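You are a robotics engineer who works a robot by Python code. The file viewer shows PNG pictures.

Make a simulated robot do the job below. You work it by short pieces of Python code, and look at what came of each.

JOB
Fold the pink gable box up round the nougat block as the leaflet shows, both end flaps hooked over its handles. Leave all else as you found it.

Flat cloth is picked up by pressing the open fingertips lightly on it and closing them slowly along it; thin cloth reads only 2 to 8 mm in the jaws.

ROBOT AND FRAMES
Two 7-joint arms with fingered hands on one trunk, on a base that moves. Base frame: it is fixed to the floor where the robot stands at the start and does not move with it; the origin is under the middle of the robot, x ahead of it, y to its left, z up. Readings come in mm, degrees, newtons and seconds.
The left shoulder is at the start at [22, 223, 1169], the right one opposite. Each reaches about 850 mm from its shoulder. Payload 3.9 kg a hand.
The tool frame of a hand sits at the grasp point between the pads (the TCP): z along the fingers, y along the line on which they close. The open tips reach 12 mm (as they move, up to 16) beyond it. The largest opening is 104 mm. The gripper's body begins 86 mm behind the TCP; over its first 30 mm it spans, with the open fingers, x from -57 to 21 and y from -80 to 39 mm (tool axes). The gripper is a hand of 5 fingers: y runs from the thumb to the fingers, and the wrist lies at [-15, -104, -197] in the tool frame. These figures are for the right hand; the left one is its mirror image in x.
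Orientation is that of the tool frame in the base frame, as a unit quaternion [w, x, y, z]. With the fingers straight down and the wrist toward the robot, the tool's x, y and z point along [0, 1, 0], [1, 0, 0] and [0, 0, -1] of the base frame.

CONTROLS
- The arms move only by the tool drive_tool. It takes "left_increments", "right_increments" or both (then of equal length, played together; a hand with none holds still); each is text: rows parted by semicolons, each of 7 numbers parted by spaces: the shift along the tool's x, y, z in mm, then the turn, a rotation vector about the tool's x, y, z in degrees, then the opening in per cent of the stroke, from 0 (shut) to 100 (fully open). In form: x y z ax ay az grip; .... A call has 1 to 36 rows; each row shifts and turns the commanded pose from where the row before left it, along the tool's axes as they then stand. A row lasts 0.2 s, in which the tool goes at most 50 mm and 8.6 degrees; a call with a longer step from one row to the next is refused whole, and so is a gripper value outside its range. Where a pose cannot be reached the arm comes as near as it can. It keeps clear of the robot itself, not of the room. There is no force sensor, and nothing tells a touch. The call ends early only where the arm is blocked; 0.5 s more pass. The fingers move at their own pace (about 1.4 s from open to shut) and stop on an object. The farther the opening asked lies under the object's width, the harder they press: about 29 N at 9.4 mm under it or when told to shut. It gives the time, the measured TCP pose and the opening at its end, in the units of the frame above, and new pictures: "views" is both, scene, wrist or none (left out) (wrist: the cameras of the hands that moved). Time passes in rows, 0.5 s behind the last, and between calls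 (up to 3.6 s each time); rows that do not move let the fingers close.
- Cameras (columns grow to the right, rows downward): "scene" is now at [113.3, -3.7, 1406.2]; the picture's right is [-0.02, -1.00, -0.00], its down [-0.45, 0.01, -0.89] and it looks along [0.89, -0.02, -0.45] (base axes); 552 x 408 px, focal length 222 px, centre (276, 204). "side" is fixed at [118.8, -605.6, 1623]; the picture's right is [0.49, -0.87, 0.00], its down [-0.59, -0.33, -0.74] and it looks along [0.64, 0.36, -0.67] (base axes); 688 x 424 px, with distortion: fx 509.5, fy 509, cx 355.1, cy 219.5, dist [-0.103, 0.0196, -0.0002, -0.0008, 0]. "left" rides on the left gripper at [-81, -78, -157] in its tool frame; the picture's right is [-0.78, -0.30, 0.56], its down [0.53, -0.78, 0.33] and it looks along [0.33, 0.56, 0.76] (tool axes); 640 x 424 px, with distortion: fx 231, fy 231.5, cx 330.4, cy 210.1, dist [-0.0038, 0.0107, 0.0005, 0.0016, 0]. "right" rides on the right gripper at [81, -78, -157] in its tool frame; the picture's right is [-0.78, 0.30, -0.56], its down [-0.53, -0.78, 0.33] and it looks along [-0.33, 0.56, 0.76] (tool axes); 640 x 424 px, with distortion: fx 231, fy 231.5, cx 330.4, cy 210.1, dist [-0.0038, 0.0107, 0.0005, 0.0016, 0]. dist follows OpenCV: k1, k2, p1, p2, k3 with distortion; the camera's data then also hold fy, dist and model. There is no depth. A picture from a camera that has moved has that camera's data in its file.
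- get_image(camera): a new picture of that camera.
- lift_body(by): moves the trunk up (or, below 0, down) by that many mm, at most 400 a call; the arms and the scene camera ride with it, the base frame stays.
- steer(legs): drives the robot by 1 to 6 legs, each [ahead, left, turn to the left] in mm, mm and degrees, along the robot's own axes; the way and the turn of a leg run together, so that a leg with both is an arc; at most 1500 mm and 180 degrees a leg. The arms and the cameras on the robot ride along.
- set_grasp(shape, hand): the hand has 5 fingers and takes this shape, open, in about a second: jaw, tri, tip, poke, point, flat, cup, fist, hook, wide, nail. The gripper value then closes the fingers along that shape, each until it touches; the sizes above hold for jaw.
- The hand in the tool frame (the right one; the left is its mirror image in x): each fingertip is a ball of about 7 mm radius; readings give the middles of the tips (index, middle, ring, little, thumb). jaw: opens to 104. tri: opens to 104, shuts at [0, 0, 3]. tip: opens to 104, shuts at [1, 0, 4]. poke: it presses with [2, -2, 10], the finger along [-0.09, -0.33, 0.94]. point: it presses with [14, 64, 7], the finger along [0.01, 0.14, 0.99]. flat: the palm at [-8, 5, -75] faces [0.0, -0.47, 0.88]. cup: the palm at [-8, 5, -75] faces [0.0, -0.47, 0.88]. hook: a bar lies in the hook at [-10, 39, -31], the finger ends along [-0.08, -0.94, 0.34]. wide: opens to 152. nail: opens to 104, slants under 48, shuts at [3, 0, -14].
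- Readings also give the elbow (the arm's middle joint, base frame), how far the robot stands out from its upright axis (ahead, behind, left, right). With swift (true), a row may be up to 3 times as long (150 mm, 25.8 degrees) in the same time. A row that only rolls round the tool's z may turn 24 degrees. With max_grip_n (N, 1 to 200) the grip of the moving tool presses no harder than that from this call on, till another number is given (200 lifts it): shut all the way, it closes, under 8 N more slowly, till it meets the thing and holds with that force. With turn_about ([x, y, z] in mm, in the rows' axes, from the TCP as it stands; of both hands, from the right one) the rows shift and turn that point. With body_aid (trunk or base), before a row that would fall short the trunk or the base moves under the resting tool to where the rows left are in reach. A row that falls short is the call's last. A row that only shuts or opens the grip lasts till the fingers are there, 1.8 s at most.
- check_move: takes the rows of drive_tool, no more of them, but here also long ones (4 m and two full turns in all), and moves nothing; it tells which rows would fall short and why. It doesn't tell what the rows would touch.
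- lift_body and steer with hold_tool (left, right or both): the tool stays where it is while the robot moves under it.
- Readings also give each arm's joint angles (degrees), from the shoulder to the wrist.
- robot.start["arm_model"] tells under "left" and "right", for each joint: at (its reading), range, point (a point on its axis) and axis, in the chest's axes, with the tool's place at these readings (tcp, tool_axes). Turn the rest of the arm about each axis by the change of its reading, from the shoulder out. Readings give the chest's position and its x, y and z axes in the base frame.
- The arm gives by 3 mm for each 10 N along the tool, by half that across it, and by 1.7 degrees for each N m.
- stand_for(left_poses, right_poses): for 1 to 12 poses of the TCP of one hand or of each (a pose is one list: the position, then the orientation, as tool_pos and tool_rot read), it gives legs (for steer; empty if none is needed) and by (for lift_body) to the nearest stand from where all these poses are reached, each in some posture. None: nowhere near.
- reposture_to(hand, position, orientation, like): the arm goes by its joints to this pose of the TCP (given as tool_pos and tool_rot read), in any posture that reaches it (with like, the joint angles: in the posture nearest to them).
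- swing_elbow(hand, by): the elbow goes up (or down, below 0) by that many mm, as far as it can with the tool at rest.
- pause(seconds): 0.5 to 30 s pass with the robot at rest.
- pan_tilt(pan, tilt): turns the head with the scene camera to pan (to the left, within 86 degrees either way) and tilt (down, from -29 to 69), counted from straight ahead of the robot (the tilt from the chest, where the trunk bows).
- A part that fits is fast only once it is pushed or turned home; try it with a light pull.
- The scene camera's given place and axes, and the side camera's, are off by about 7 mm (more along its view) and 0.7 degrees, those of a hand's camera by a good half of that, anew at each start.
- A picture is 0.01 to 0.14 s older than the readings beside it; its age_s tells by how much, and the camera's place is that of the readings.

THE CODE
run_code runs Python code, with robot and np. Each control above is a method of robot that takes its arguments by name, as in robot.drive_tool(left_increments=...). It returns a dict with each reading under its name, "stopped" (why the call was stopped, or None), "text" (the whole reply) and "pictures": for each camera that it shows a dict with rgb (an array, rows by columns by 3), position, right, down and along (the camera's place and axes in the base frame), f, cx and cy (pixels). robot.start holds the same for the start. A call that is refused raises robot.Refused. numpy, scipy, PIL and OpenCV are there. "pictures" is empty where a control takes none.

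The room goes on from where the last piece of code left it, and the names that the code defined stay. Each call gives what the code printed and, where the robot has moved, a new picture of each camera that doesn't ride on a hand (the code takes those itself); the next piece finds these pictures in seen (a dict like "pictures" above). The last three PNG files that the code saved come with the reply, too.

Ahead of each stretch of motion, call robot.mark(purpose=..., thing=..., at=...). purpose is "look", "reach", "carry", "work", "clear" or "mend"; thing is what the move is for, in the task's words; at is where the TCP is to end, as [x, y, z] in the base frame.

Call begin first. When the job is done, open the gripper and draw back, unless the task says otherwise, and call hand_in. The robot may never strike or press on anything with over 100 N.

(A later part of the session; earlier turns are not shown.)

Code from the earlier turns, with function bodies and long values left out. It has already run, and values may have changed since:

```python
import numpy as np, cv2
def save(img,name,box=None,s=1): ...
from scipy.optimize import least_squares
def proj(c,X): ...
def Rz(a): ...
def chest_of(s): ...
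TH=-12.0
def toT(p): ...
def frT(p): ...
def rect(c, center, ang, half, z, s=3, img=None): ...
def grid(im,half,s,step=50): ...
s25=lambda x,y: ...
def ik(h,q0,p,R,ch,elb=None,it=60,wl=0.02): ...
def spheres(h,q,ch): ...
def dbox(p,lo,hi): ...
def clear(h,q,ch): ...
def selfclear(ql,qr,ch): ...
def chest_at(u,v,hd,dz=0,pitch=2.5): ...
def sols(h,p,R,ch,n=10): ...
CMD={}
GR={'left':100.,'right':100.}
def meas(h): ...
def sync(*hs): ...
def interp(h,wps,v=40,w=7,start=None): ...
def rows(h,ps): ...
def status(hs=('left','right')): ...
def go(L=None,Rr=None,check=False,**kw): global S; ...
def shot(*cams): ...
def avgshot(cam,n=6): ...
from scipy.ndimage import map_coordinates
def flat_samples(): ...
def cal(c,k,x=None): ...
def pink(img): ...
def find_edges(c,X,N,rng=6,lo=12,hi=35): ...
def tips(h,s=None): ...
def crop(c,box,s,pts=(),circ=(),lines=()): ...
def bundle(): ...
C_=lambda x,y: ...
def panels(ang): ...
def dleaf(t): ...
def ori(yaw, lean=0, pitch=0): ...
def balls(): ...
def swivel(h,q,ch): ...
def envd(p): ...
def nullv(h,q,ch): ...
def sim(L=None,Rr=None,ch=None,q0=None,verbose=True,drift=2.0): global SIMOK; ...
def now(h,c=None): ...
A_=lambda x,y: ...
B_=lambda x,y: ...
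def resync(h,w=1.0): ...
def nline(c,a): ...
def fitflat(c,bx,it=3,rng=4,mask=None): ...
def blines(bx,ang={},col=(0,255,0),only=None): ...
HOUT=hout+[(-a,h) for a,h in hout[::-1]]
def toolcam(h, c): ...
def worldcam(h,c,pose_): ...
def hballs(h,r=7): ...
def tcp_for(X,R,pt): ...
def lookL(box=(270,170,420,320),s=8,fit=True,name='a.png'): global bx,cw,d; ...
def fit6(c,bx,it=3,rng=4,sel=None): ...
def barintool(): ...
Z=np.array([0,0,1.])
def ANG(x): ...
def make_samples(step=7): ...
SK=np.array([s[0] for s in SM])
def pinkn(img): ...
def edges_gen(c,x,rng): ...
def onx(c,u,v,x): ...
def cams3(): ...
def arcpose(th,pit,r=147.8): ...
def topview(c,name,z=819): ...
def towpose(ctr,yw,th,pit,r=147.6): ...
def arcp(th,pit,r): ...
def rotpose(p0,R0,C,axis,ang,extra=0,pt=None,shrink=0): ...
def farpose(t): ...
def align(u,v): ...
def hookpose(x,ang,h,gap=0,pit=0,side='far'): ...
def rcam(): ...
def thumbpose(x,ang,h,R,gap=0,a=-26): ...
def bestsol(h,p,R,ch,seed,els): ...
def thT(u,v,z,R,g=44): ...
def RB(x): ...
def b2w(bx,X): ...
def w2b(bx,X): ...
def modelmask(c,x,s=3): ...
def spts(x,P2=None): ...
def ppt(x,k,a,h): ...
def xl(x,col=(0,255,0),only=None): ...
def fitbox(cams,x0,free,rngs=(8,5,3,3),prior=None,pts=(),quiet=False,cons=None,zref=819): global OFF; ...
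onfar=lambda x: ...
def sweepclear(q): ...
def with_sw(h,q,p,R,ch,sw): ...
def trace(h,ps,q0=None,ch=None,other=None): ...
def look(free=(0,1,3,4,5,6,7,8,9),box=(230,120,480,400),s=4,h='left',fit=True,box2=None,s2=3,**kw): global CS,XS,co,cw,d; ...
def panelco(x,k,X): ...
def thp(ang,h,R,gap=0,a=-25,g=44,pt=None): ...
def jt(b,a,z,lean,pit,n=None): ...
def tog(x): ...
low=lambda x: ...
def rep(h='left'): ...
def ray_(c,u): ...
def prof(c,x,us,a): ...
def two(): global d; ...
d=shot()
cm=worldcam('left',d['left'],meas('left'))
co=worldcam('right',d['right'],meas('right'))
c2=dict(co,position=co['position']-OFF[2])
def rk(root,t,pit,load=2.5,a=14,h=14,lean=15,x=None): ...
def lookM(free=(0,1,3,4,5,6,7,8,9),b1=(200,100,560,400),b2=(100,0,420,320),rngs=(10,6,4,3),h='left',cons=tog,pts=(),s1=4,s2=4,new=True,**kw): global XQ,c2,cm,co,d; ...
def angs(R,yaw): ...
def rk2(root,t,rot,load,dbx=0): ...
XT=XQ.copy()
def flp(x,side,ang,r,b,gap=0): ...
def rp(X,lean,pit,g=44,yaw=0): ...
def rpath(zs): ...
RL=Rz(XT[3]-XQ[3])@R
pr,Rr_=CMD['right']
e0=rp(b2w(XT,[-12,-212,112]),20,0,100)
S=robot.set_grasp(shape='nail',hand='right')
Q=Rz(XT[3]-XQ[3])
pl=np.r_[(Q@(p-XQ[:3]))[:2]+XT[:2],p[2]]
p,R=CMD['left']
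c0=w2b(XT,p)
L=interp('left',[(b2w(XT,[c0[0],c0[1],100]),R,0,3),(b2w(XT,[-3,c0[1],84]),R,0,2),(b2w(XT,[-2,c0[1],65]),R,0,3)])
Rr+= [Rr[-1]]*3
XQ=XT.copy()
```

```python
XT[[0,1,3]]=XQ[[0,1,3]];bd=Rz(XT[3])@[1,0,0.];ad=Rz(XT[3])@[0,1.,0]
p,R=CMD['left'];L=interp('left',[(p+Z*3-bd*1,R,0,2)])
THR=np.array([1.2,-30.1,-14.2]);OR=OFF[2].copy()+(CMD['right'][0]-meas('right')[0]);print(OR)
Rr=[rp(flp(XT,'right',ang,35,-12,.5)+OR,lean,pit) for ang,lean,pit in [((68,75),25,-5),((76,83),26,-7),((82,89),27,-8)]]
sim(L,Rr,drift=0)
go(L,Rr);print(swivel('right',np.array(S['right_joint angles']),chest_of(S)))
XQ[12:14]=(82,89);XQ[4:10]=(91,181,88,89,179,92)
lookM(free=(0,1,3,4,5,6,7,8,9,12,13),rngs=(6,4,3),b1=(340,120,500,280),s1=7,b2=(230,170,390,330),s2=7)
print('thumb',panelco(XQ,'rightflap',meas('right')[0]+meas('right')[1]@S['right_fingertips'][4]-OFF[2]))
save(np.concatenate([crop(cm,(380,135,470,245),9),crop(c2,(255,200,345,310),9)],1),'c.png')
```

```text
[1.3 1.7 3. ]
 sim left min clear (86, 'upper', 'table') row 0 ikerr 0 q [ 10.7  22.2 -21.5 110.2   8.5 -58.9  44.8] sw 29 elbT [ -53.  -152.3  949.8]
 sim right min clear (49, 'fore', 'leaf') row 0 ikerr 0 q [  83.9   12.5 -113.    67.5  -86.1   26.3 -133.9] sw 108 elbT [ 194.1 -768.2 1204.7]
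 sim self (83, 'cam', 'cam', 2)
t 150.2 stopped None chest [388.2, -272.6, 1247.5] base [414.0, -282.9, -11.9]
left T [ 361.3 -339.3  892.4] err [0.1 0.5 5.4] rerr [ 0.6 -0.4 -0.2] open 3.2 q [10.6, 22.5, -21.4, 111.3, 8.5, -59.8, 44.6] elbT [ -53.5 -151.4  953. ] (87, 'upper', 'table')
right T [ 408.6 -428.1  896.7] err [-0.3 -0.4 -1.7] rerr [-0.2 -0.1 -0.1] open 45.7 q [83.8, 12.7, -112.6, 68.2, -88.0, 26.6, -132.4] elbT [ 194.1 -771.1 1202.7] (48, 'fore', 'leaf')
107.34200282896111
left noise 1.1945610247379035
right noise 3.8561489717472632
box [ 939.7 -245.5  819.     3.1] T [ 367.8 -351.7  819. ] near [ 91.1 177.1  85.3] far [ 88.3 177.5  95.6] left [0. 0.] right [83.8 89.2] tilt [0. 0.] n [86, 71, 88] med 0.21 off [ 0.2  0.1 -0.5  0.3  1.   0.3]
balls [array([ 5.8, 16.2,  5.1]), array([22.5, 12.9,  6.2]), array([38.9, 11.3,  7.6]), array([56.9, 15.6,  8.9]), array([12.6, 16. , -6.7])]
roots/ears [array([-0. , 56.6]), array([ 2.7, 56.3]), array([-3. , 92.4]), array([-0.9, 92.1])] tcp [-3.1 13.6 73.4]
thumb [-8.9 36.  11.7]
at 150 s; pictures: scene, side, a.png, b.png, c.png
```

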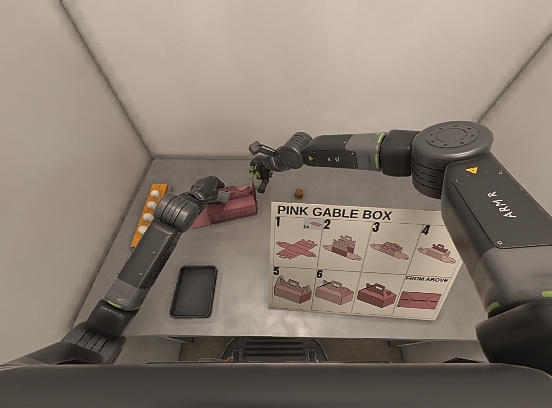

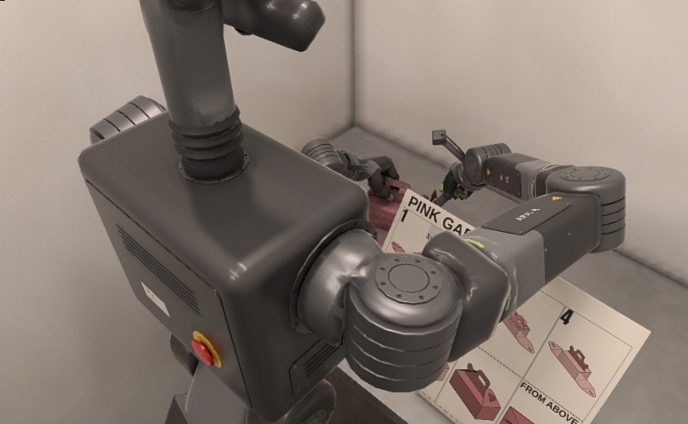

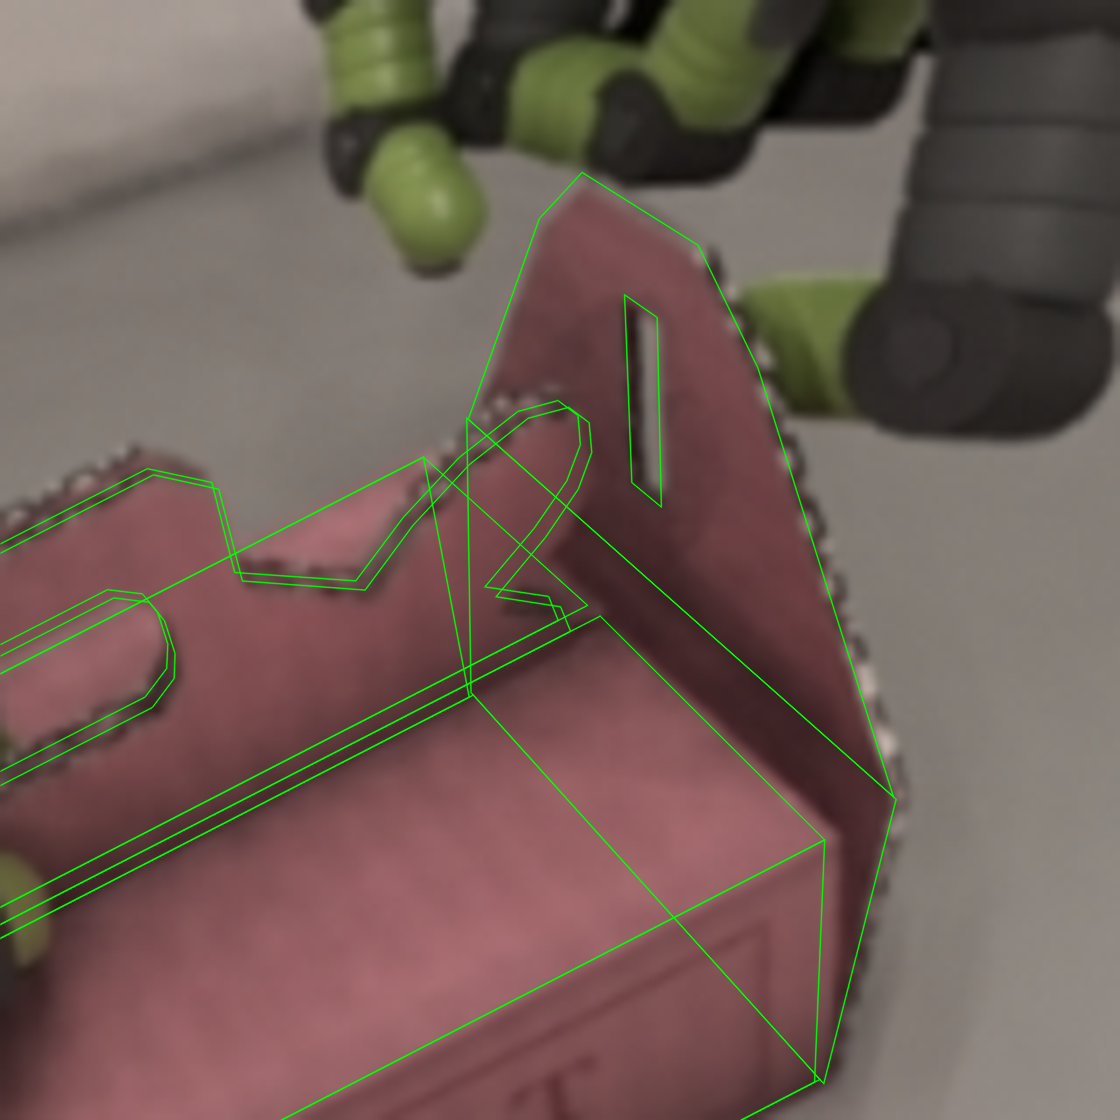

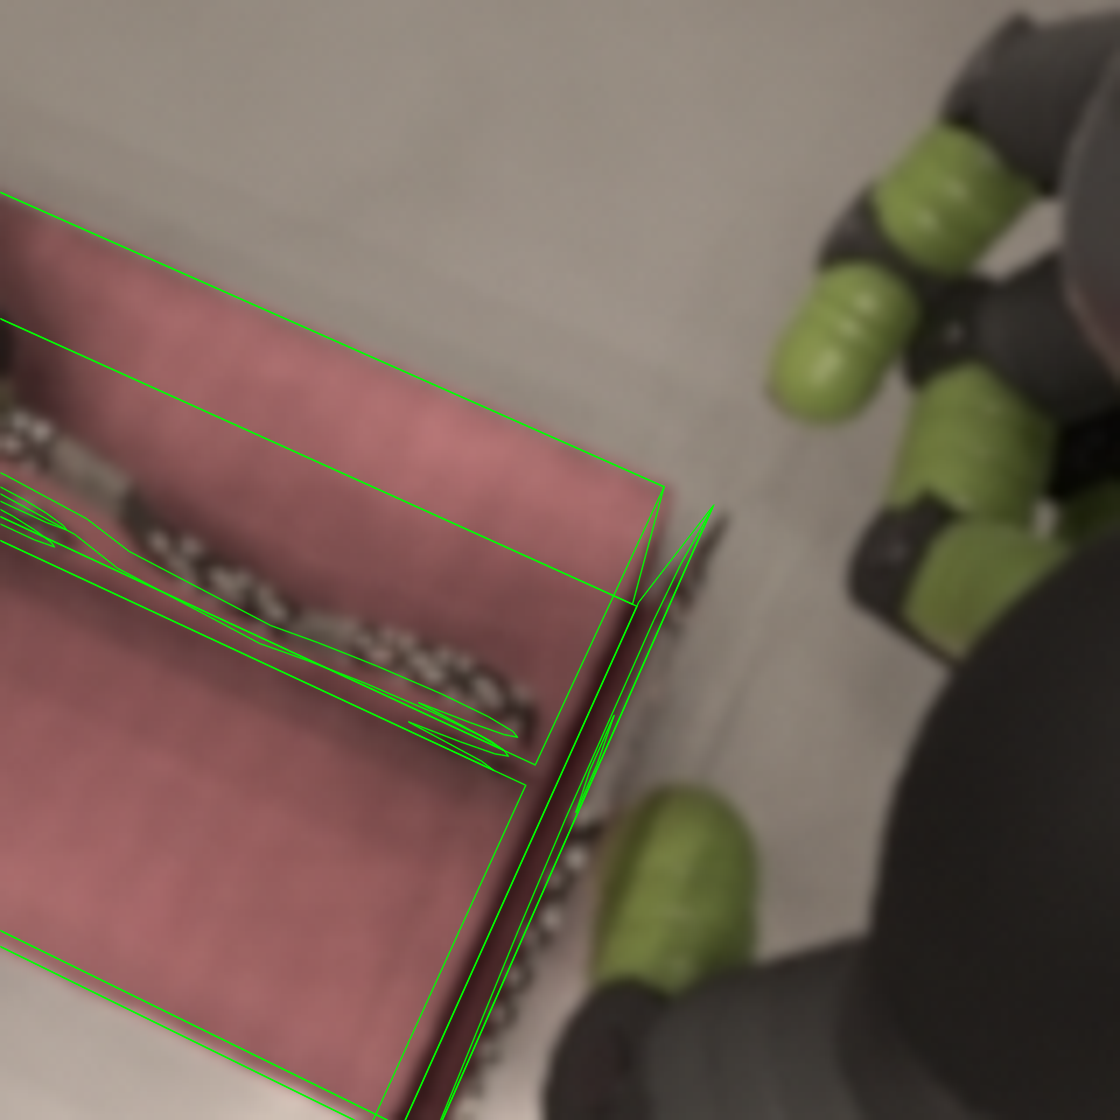

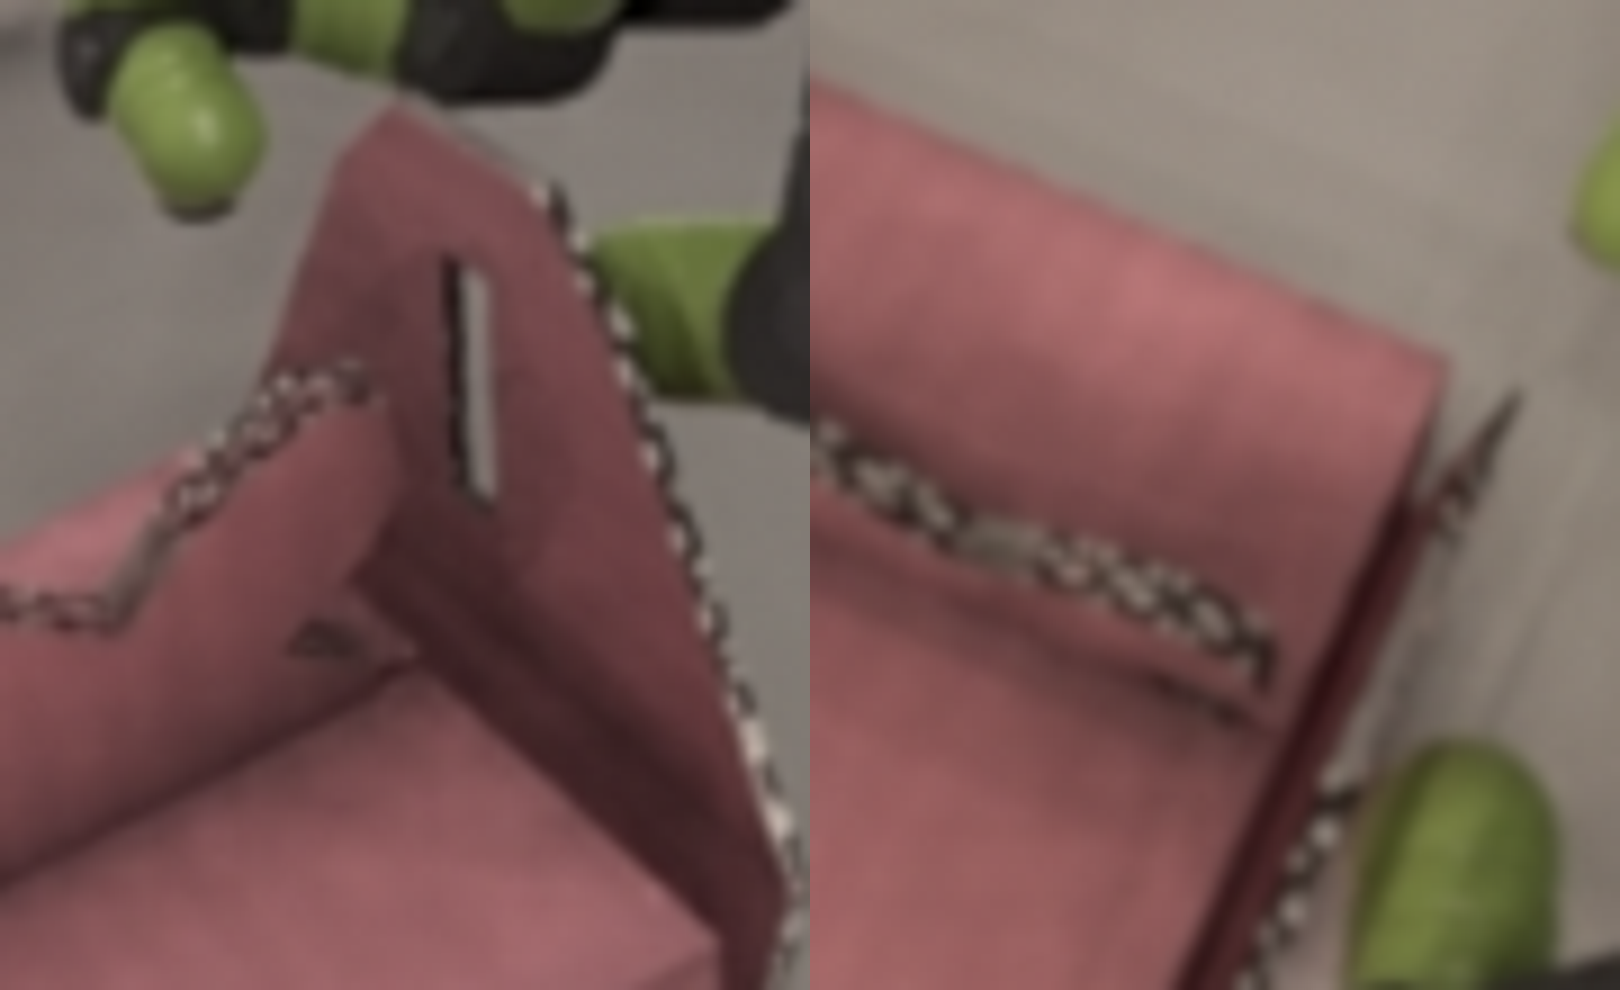

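```python
_eg=edges_gen if not hasattr(edges_gen,'wrapped') else _eg
SKIP=set()
def edges_gen(c,x,rng): return [e for e in _eg(c,x,rng) if SK[e[0]] not in SKIP]
edges_gen.wrapped=True
def bandfit(cams,x,side=-1,y0=(0,55,0),it=3,wd=6,show=True):
    top=np.array([(43.6,27.4),(50.5,34),(58,39),(65.5,41.5)]);pts=[]
    for i in range(3):
        for t in np.linspace(.15,.85,5): pts.append((top[i]+t*(top[i+1]-top[i]),top[i+1]-top[i]))
    for t in np.linspace(.2,.8,6): pts.append((np.array([29.7,39])+t*np.array([13.9,-11.6]),np.array([13.9,-11.6])))
    for a in np.linspace(-5,21,10): pts.append((np.array([a,60.3]),np.array([1.,0])))
    A=np.array([p_[0] for p_ in pts]);T_=np.array([p_[1]/np.linalg.norm(p_[1]) for p_ in pts])
    def P3(y,A): return b2w(x,np.c_[y[0]+(A[:,1]-36)*np.sin(np.radians(y[2])),side*A[:,0],y[1]+A[:,1]*np.cos(np.radians(y[2]))])
    y=np.array(y0,float);ss=np.arange(-wd,wd+.01,.25)
    for k in range(it):
        obs=[]
        for c in cams:
            G=c['rgb'].astype(float);sat=(G[...,0]-G[...,1])/(G[...,0]+25)
            u=proj(c,P3(y,A));t=proj(c,P3(y,A+T_))-u;t/=np.linalg.norm(t,axis=1)[:,None];m=np.c_[t[:,1],-t[:,0]];o=[]
            for i in range(len(A)):
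                pr=np.mean([map_coordinates(sat,[u[i,1]+ss*m[i,1]+j*t[i,1]-.5,u[i,0]+ss*m[i,0]+j*t[i,0]-.5],order=1) for j in (-1,0,1)],0)
                ref=min(pr[:4].mean(),pr[-4:].mean())
                if ref<.17: continue
                w=np.clip(ref*.85-pr,0,None)
                if w.max()<.05: continue
                o.append((i,u[i]+m[i]*(w@ss)/w.sum(),m[i]))
            obs.append(o)
        def f(y):
            r_=[[y[2]/8.]]
            for c,o in zip(cams,obs):
                if o: r_.append(((proj(c,P3(y,A[[e[0] for e in o]]))-np.array([e[1] for e in o]))*np.array([e[2] for e in o])).sum(1)/.4)
            return np.concatenate(r_)
        r_=least_squares(f,y,loss='soft_l1');y=r_.x
    print('ears: b %.2f root z %.2f tilt %.1f'%tuple(y),'n',[len(o) for o in obs],'med',np.median(abs(r_.fun)).round(2)*.4)
    return y,[(P3(y,np.array(HOUT)*[1,1]),(0,255,255))]
SKIP={'nearhandle','farhandle'}
XQ[3]=4.3;XQ[4:10]=(91,180,88,89,180,92)
XQ=fitbox([cm,cal(d['scene'],'scene'),co],XQ,[0,1,3,4,7,12,13],rngs=(5,3,3));c2=dict(co,position=co['position']-OFF[2])
y,ln=bandfit([cm,c2],XQ)
save(np.concatenate([crop(cm,(340,120,500,280),6,lines=ln+xl(XQ,only=['right','nearwall','farwall'])),crop(c2,(200,170,360,330),6,lines=ln+xl(XQ,only=['right','nearwall','farwall']))],1),'c.png')
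```

```text
box [ 939.6 -244.8  819.     3. ] T [ 367.6 -351.   819. ] near [ 91.3 180.   88. ] far [ 88. 180.  92.] left [0. 0.] right [83.2 89.1] tilt [0. 0.] n [70, 61, 90] med 0.2 off [ 0.1 -0.2 -0.3  0.1  0.8  0.4]
ears: b 2.08 root z 50.85 tilt 0.4 n [4, 23] med 0.188
at 150 s; pictures: c.png
```

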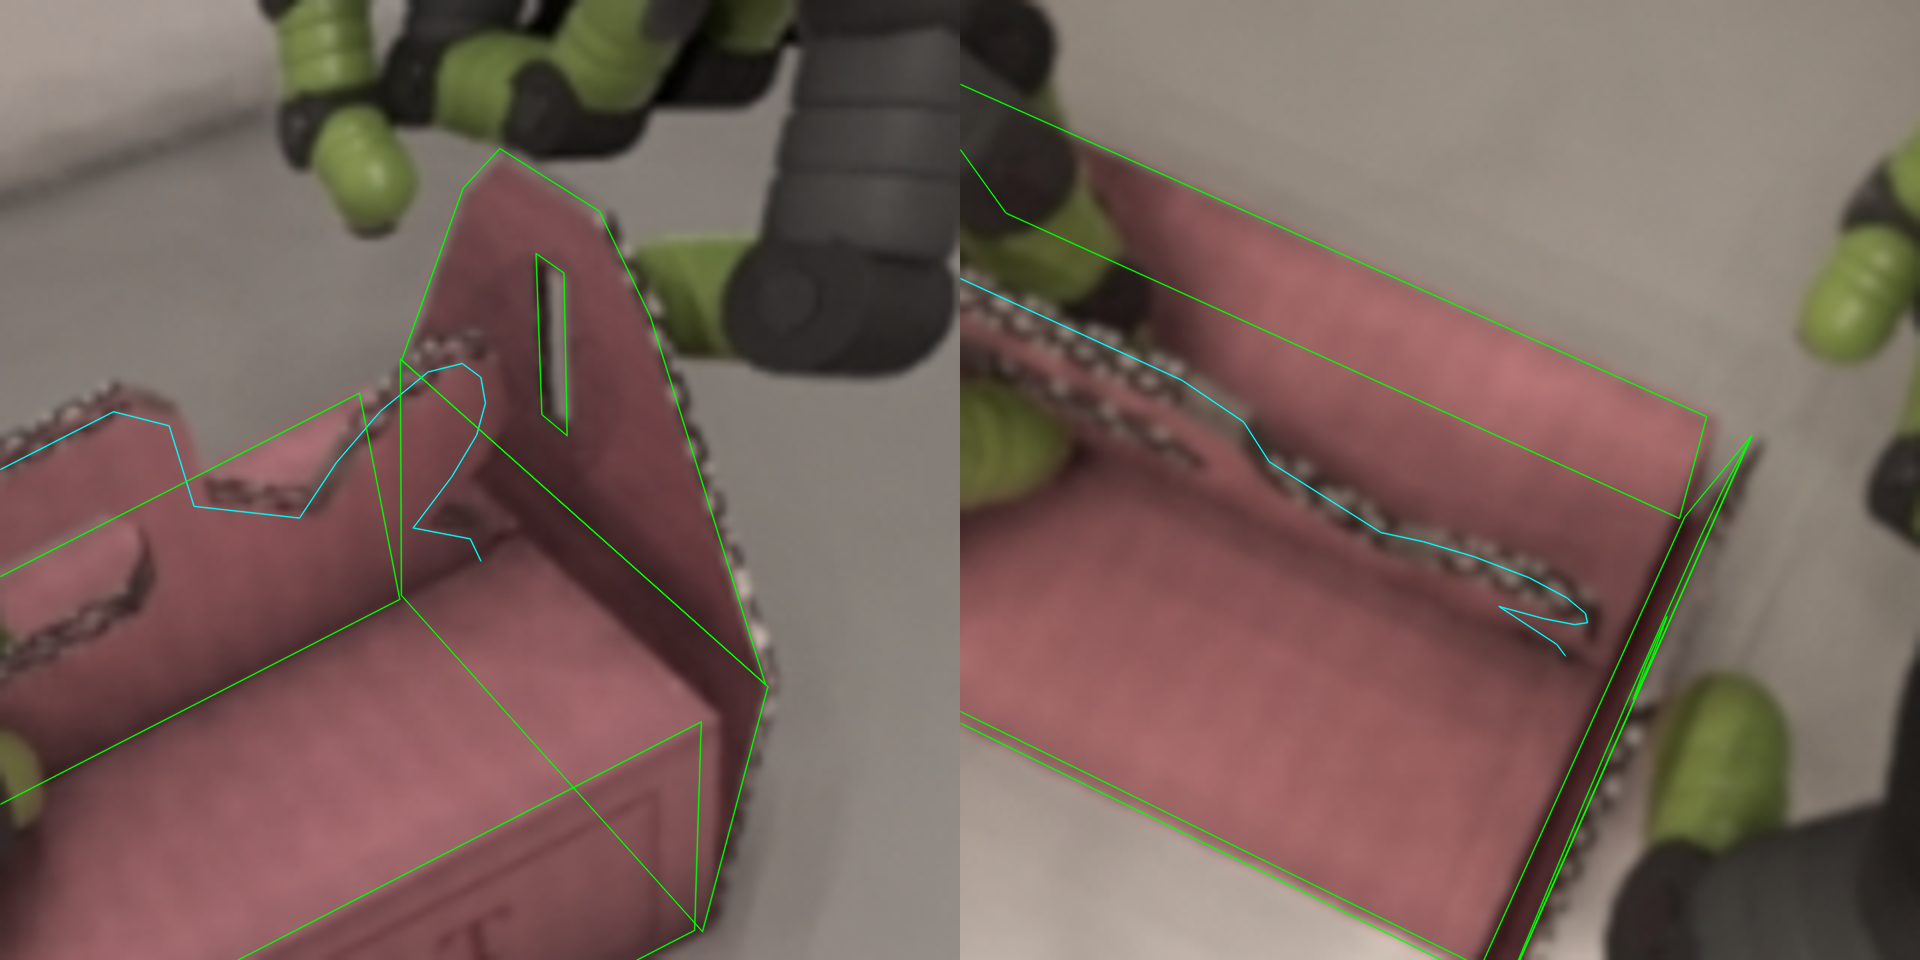

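```python
G=cm['rgb'].astype(float);sat=(G[...,0]-G[...,1])/(G[...,0]+25)
print(np.round(sat[190:212:2,385],2).tolist(), np.round(sat[168:188:2,413],2).tolist())
def bandfit(cams,x,side=-1,y0=(0,55,0,0),it=3,wd=7,a0=-5):
    top=np.array([(43.6,27.4),(50.5,34),(58,39),(65.5,41.5)]);pts=[]
    for i in range(3):
        for t in np.linspace(.15,.85,5): pts.append((top[i]+t*(top[i+1]-top[i]),top[i+1]-top[i]))
    for t in np.linspace(.2,.8,8): pts.append((np.array([29.7,39])+t*np.array([13.9,-11.6]),np.array([13.9,-11.6])))
    for a in np.linspace(a0,21,10): pts.append((np.array([a,60.3]),np.array([1.,0])))
    for a in np.linspace(0,14,6): pts.append((np.array([a,26.]),np.array([1.,0])))
    A=np.array([p_[0] for p_ in pts]);T_=np.array([p_[1]/np.linalg.norm(p_[1]) for p_ in pts])
    def P3(y,A): return b2w(x,np.c_[y[0]+(A[:,1]-36)*np.sin(np.radians(y[2])),side*A[:,0]+y[3],y[1]+A[:,1]*np.cos(np.radians(y[2]))])
    y=np.array(y0,float);ss=np.arange(-wd,wd+.01,.25)
    for k in range(it):
        obs=[]
        for c in cams:
            G=c['rgb'].astype(float);sat=(G[...,0]-G[...,1])/(G[...,0]+25)
            u=proj(c,P3(y,A));t=proj(c,P3(y,A+T_))-u;t/=np.linalg.norm(t,axis=1)[:,None];m=np.c_[t[:,1],-t[:,0]];o=[]
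            for i in range(len(A)):
                pr=np.mean([map_coordinates(sat,[u[i,1]+ss*m[i,1]+j*t[i,1]-.5,u[i,0]+ss*m[i,0]+j*t[i,0]-.5],order=1) for j in (-1,0,1)],0)
                j=8+np.argmin(pr[8:-8]);ref=min(pr[:j].max(),pr[j:].max())
                if ref<.17 or ref-pr[j]<.05: continue
                w=np.clip(ref-.3*(ref-pr[j])-pr,0,None);lo=j;hi=j
                while lo>0 and w[lo]>0:lo-=1
                while hi<len(w)-1 and w[hi]>0:hi+=1
                o.append((i,u[i]+m[i]*(w[lo:hi]@ss[lo:hi])/w[lo:hi].sum(),m[i]))
            obs.append(o)
        def f(y):
            r_=[[y[2]/8.,y[3]/2]]
            for c,o in zip(cams,obs):
                if o: r_.append(((proj(c,P3(y,A[[e[0] for e in o]]))-np.array([e[1] for e in o]))*np.array([e[2] for e in o])).sum(1)/.4)
            return np.concatenate(r_)
        r_=least_squares(f,y,loss='soft_l1');y=r_.x
    print('ears: b %.2f root z %.2f tilt %.1f da %.1f'%tuple(y),'n',[len(o) for o in obs],'med',np.median(abs(r_.fun)).round(2)*.4)
    return y,[(P3(y,np.array(HOUT)*[1,1]),(0,255,255))]
XQ=fitbox([cm,cal(d['scene'],'scene'),co],XQ,[0,1,2,3,4,7,12,13,14,15],rngs=(5,3,3),cons=lambda x:np.r_[low(x),x[14]/1.,x[15]/2.]);c2=dict(co,position=co['position']-OFF[2])
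y,ln=bandfit([cm,c2],XQ)
save(np.concatenate([crop(cm,(340,120,500,280),6,lines=ln+xl(XQ,only=['right','nearwall','farwall'])),crop(c2,(200,170,360,330),6,lines=ln+xl(XQ,only=['right','nearwall','farwall']))],1),'c.png')
```

```text
[0.07, 0.17, 0.27, 0.29, 0.29, 0.25, 0.25, 0.27, 0.32, 0.34, 0.34] [0.27, 0.28, 0.29, 0.28, 0.22, 0.18, 0.22, 0.24, 0.3, 0.32]
box [ 939.8 -245.5  818.7    3.3] T [ 367.9 -351.7  818.7] near [ 90.8 180.   88. ] far [ 87.2 180.   92. ] left [0. 0.] right [84.5 89.8] tilt [0.  0.9] n [74, 61, 87] med 0.21 off [ 0.1  0.4 -0.4  0.3  1.4 -2.2]
ears: b 1.55 root z 54.57 tilt 1.0 da -0.2 n [21, 31] med 0.256
at 150 s; pictures: c.png
```

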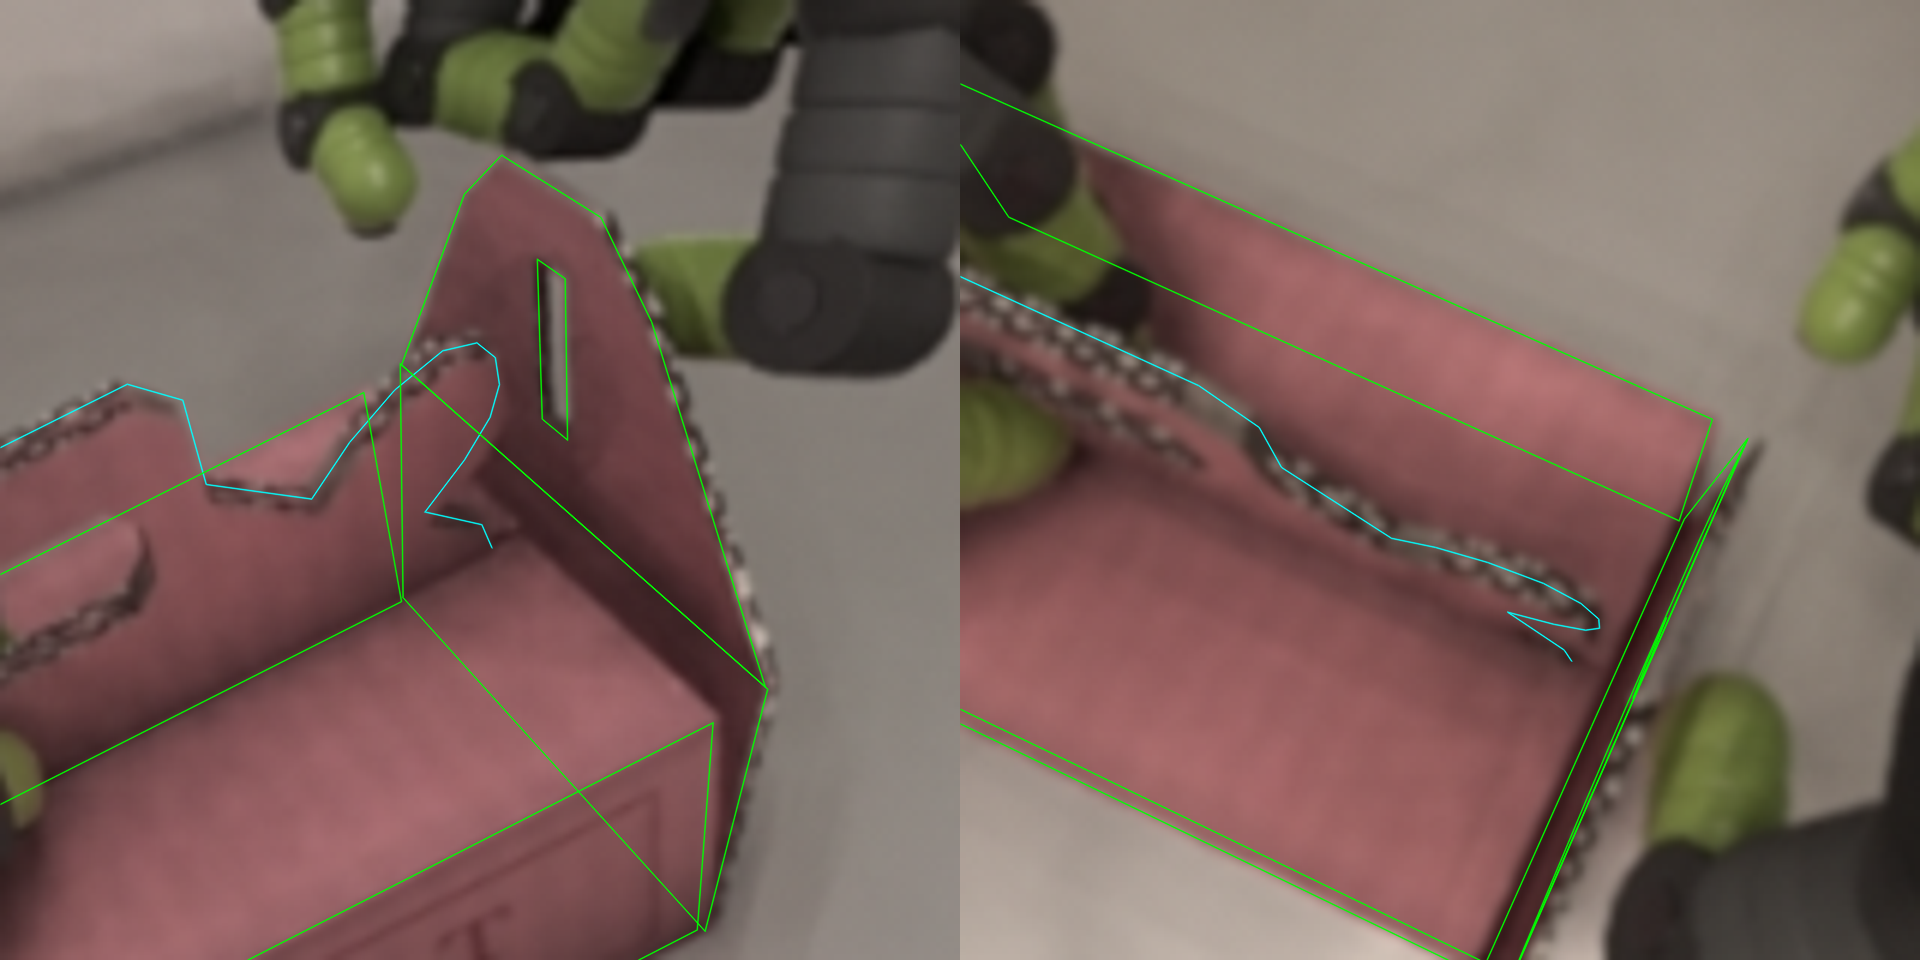

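```python
XT[[0,1,3]]=XQ[[0,1,3]];bd=Rz(XT[3])@[1,0,0.];ad=Rz(XT[3])@[0,1.,0]
p,R=CMD['left'];L=interp('left',[(p-bd*1.2+Z*.5,R,0,1)])
tb=CMD['right'][0]+CMD['right'][1]@THR;print(w2b(XT,tb),w2b(XT,flp(XT,'right',(84.5,89.8),35,-9,.5)))
OR=np.array([0,1.5,1.0])
Rr=[rp(flp(XT,'right',ang,35,b_,.5)+OR,lean,pit) for ang,b_,lean,pit in [((85,90),-14,27,-8),((88,94),-15,27,-8),((90,99),-15,28,-9),((90,106),-15,28,-9)]]
print([np.round(w2b(XT,p_+R_@THR),1) for p_,R_,g in Rr])
robot.mark(purpose='work',thing='right end flap, hooked over the ears of the handles',at=Rr[-1][0].tolist())
go(L,Rr)
def close2(b1=(340,120,500,280),b2=(220,170,380,330),h='left'):
    global d,cm,co
    o='right' if h=='left' else 'left'
    d=shot();d[h]=avgshot(h,3);d[o]=avgshot(o,3);cm=worldcam(h,d[h],meas(h));co=worldcam(o,d[o],meas(o))
    save(np.concatenate([crop(cm,b1,6),crop(co,b2,6)],1),'c.png')
close2()
```

```text
[ -8.3 -91.7  96.2] [ -9.  -89.4  93.6]
[array([-13.9, -87.2,  94.7]), array([-14.9, -81.7,  95.4]), array([-14.9, -76.5,  95.8]), array([-14.9, -72.1,  95.9])]
t 151.3 stopped None chest [389.0, -273.2, 1248.9] base [414.0, -282.9, -11.9]
left T [ 359.7 -339.7  891. ] err [-0.4  0.5  3.5] rerr [ 0.6 -0.4 -0.2] open 3.3 q [10.5, 22.8, -21.6, 111.3, 8.5, -59.6, 45.0] elbT [ -50.  -152.5  954.4] (88, 'upper', 'table')
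right T [ 397.8 -412.3  896.2] err [ 0.4 -2.  -1.6] rerr [ 0.1 -0.  -0. ] open 44.2 q [84.4, 11.0, -114.6, 69.1, -88.7, 25.1, -127.9] elbT [ 196.9 -762.4 1207.2] (48, 'fore', 'leaf')
left noise 1.6303357407945431
right noise 5.5640947717656255
at 151 s; pictures: scene, side, c.png
```

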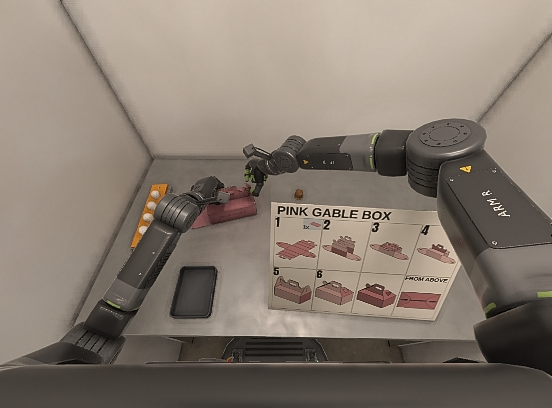

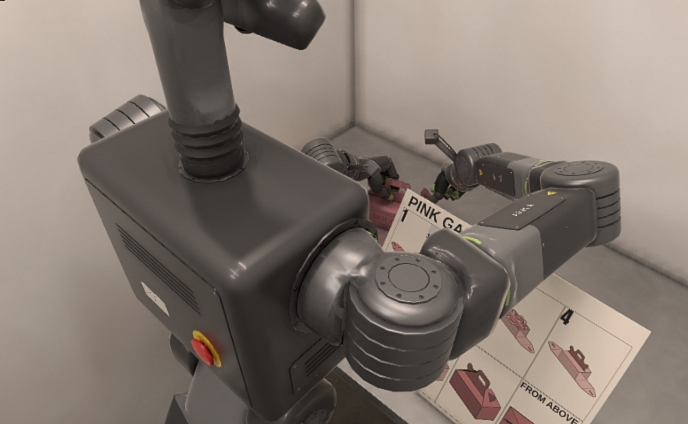

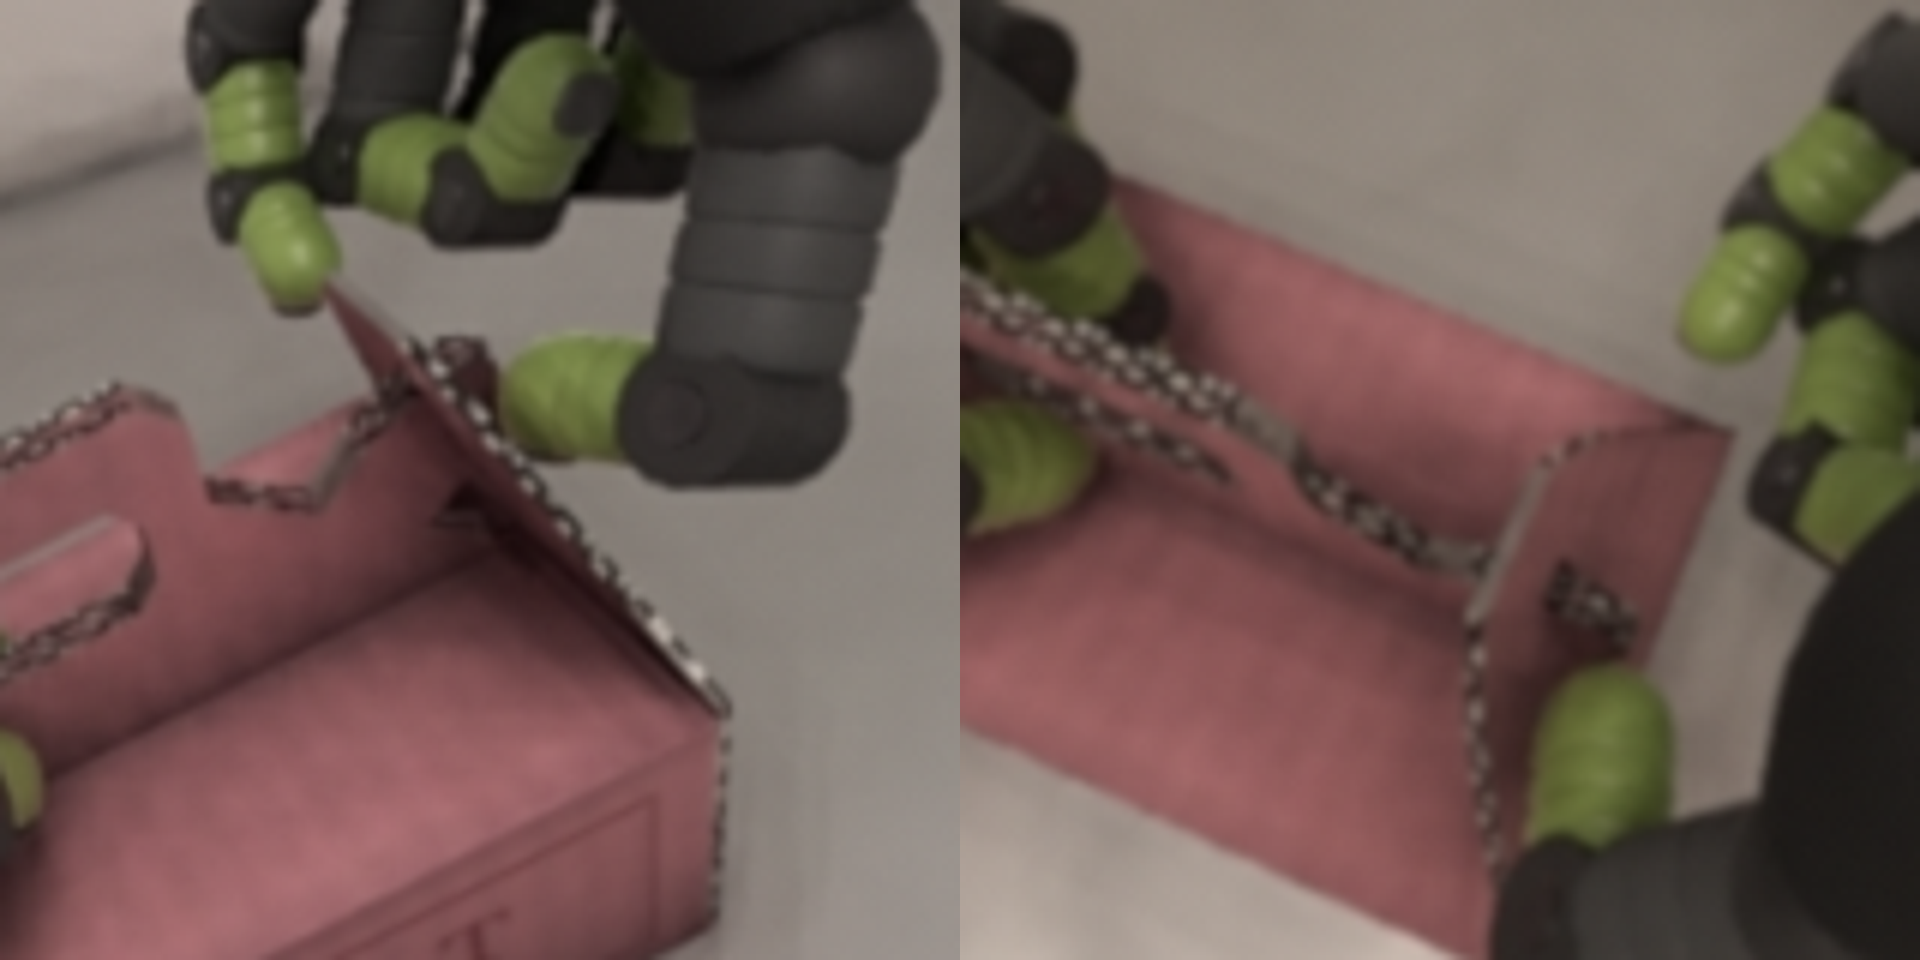

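```python
Rr=[rp(flp(XT,'right',ang,35,b_,.5)+OR,lean,pit) for ang,b_,lean,pit in [((90,114),-15,29,-9),((90,122),-15,30,-10),((90,129),-15,30,-10),((90,135),-15,30,-10)]]
print([np.round(w2b(XT,p_+R_@THR),1) for p_,R_,g in Rr]);sim(None,Rr,drift=0)
go(None,Rr)
SKIP={'nearhandle','farhandle'};XQ[12:14]=(90,138);XQ[14:]=0;XQ[2]=819
lookM(free=(0,1,3,4,7,12,13),cons=None,rngs=(6,4,3),b1=(340,120,500,280),s1=6,b2=(230,170,390,330),s2=6)
save(np.concatenate([crop(cm,(340,120,500,280),6),crop(co,(240,170,400,330),6)],1),'c.png')
```

```text
[array([-14.9, -67.1,  95.3]), array([-14.9, -62.3,  94.1]), array([-14.9, -58.2,  92.5]), array([-14.9, -54.9,  90.7])]
 sim right min clear (40, 'fore', 'leaf') row 3 ikerr 0 q [  82.2    9.1 -112.6   66.3  -85.5   25.4 -131.3] sw 107 elbT [ 196.1 -748.7 1196.4]
 sim self (64, 'cam', 'cam', 3)
t 152.4 stopped None chest [389.0, -273.1, 1248.9] base [414.0, -282.9, -11.9]
right T [ 392.7 -394.9  892.5] err [ 0.3 -1.9  0.1] rerr [ 0.1 -0.   0.2] open 45.3 q [82.0, 9.3, -112.3, 66.4, -85.7, 25.5, -131.7] elbT [ 196.  -749.6 1196.1] (40, 'fore', 'leaf')
left noise 3.8640189357403214
right noise 1.1206461457266432
box [ 937.6 -245.6  819.     2.9] T [ 365.8 -352.2  819. ] near [ 93.6 180.   88. ] far [ 84.8 180.   92. ] left [0. 0.] right [ 90.4 141.3] tilt [0. 0.] n [61, 61, 57] med 0.22 off [ 1.5 -1.7  0.9 -0.4 -2.5 -0.2]
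balls [array([ 6.8, 17.2,  2.9]), array([20.3, 14.3,  3.7]), array([38.6, 11.3,  5.1]), array([57. , 16.5,  5.9]), array([12.6, 16.2, -9.6])]
roots/ears [array([ 2.5, 54.4]), array([ 5.9, 54.3]), array([ 1.2, 90.4]), array([ 4.6, 90.3])] tcp [-2.7 13.7 71.7]
at 152 s; pictures: scene, side, a.png, b.png, c.png
```

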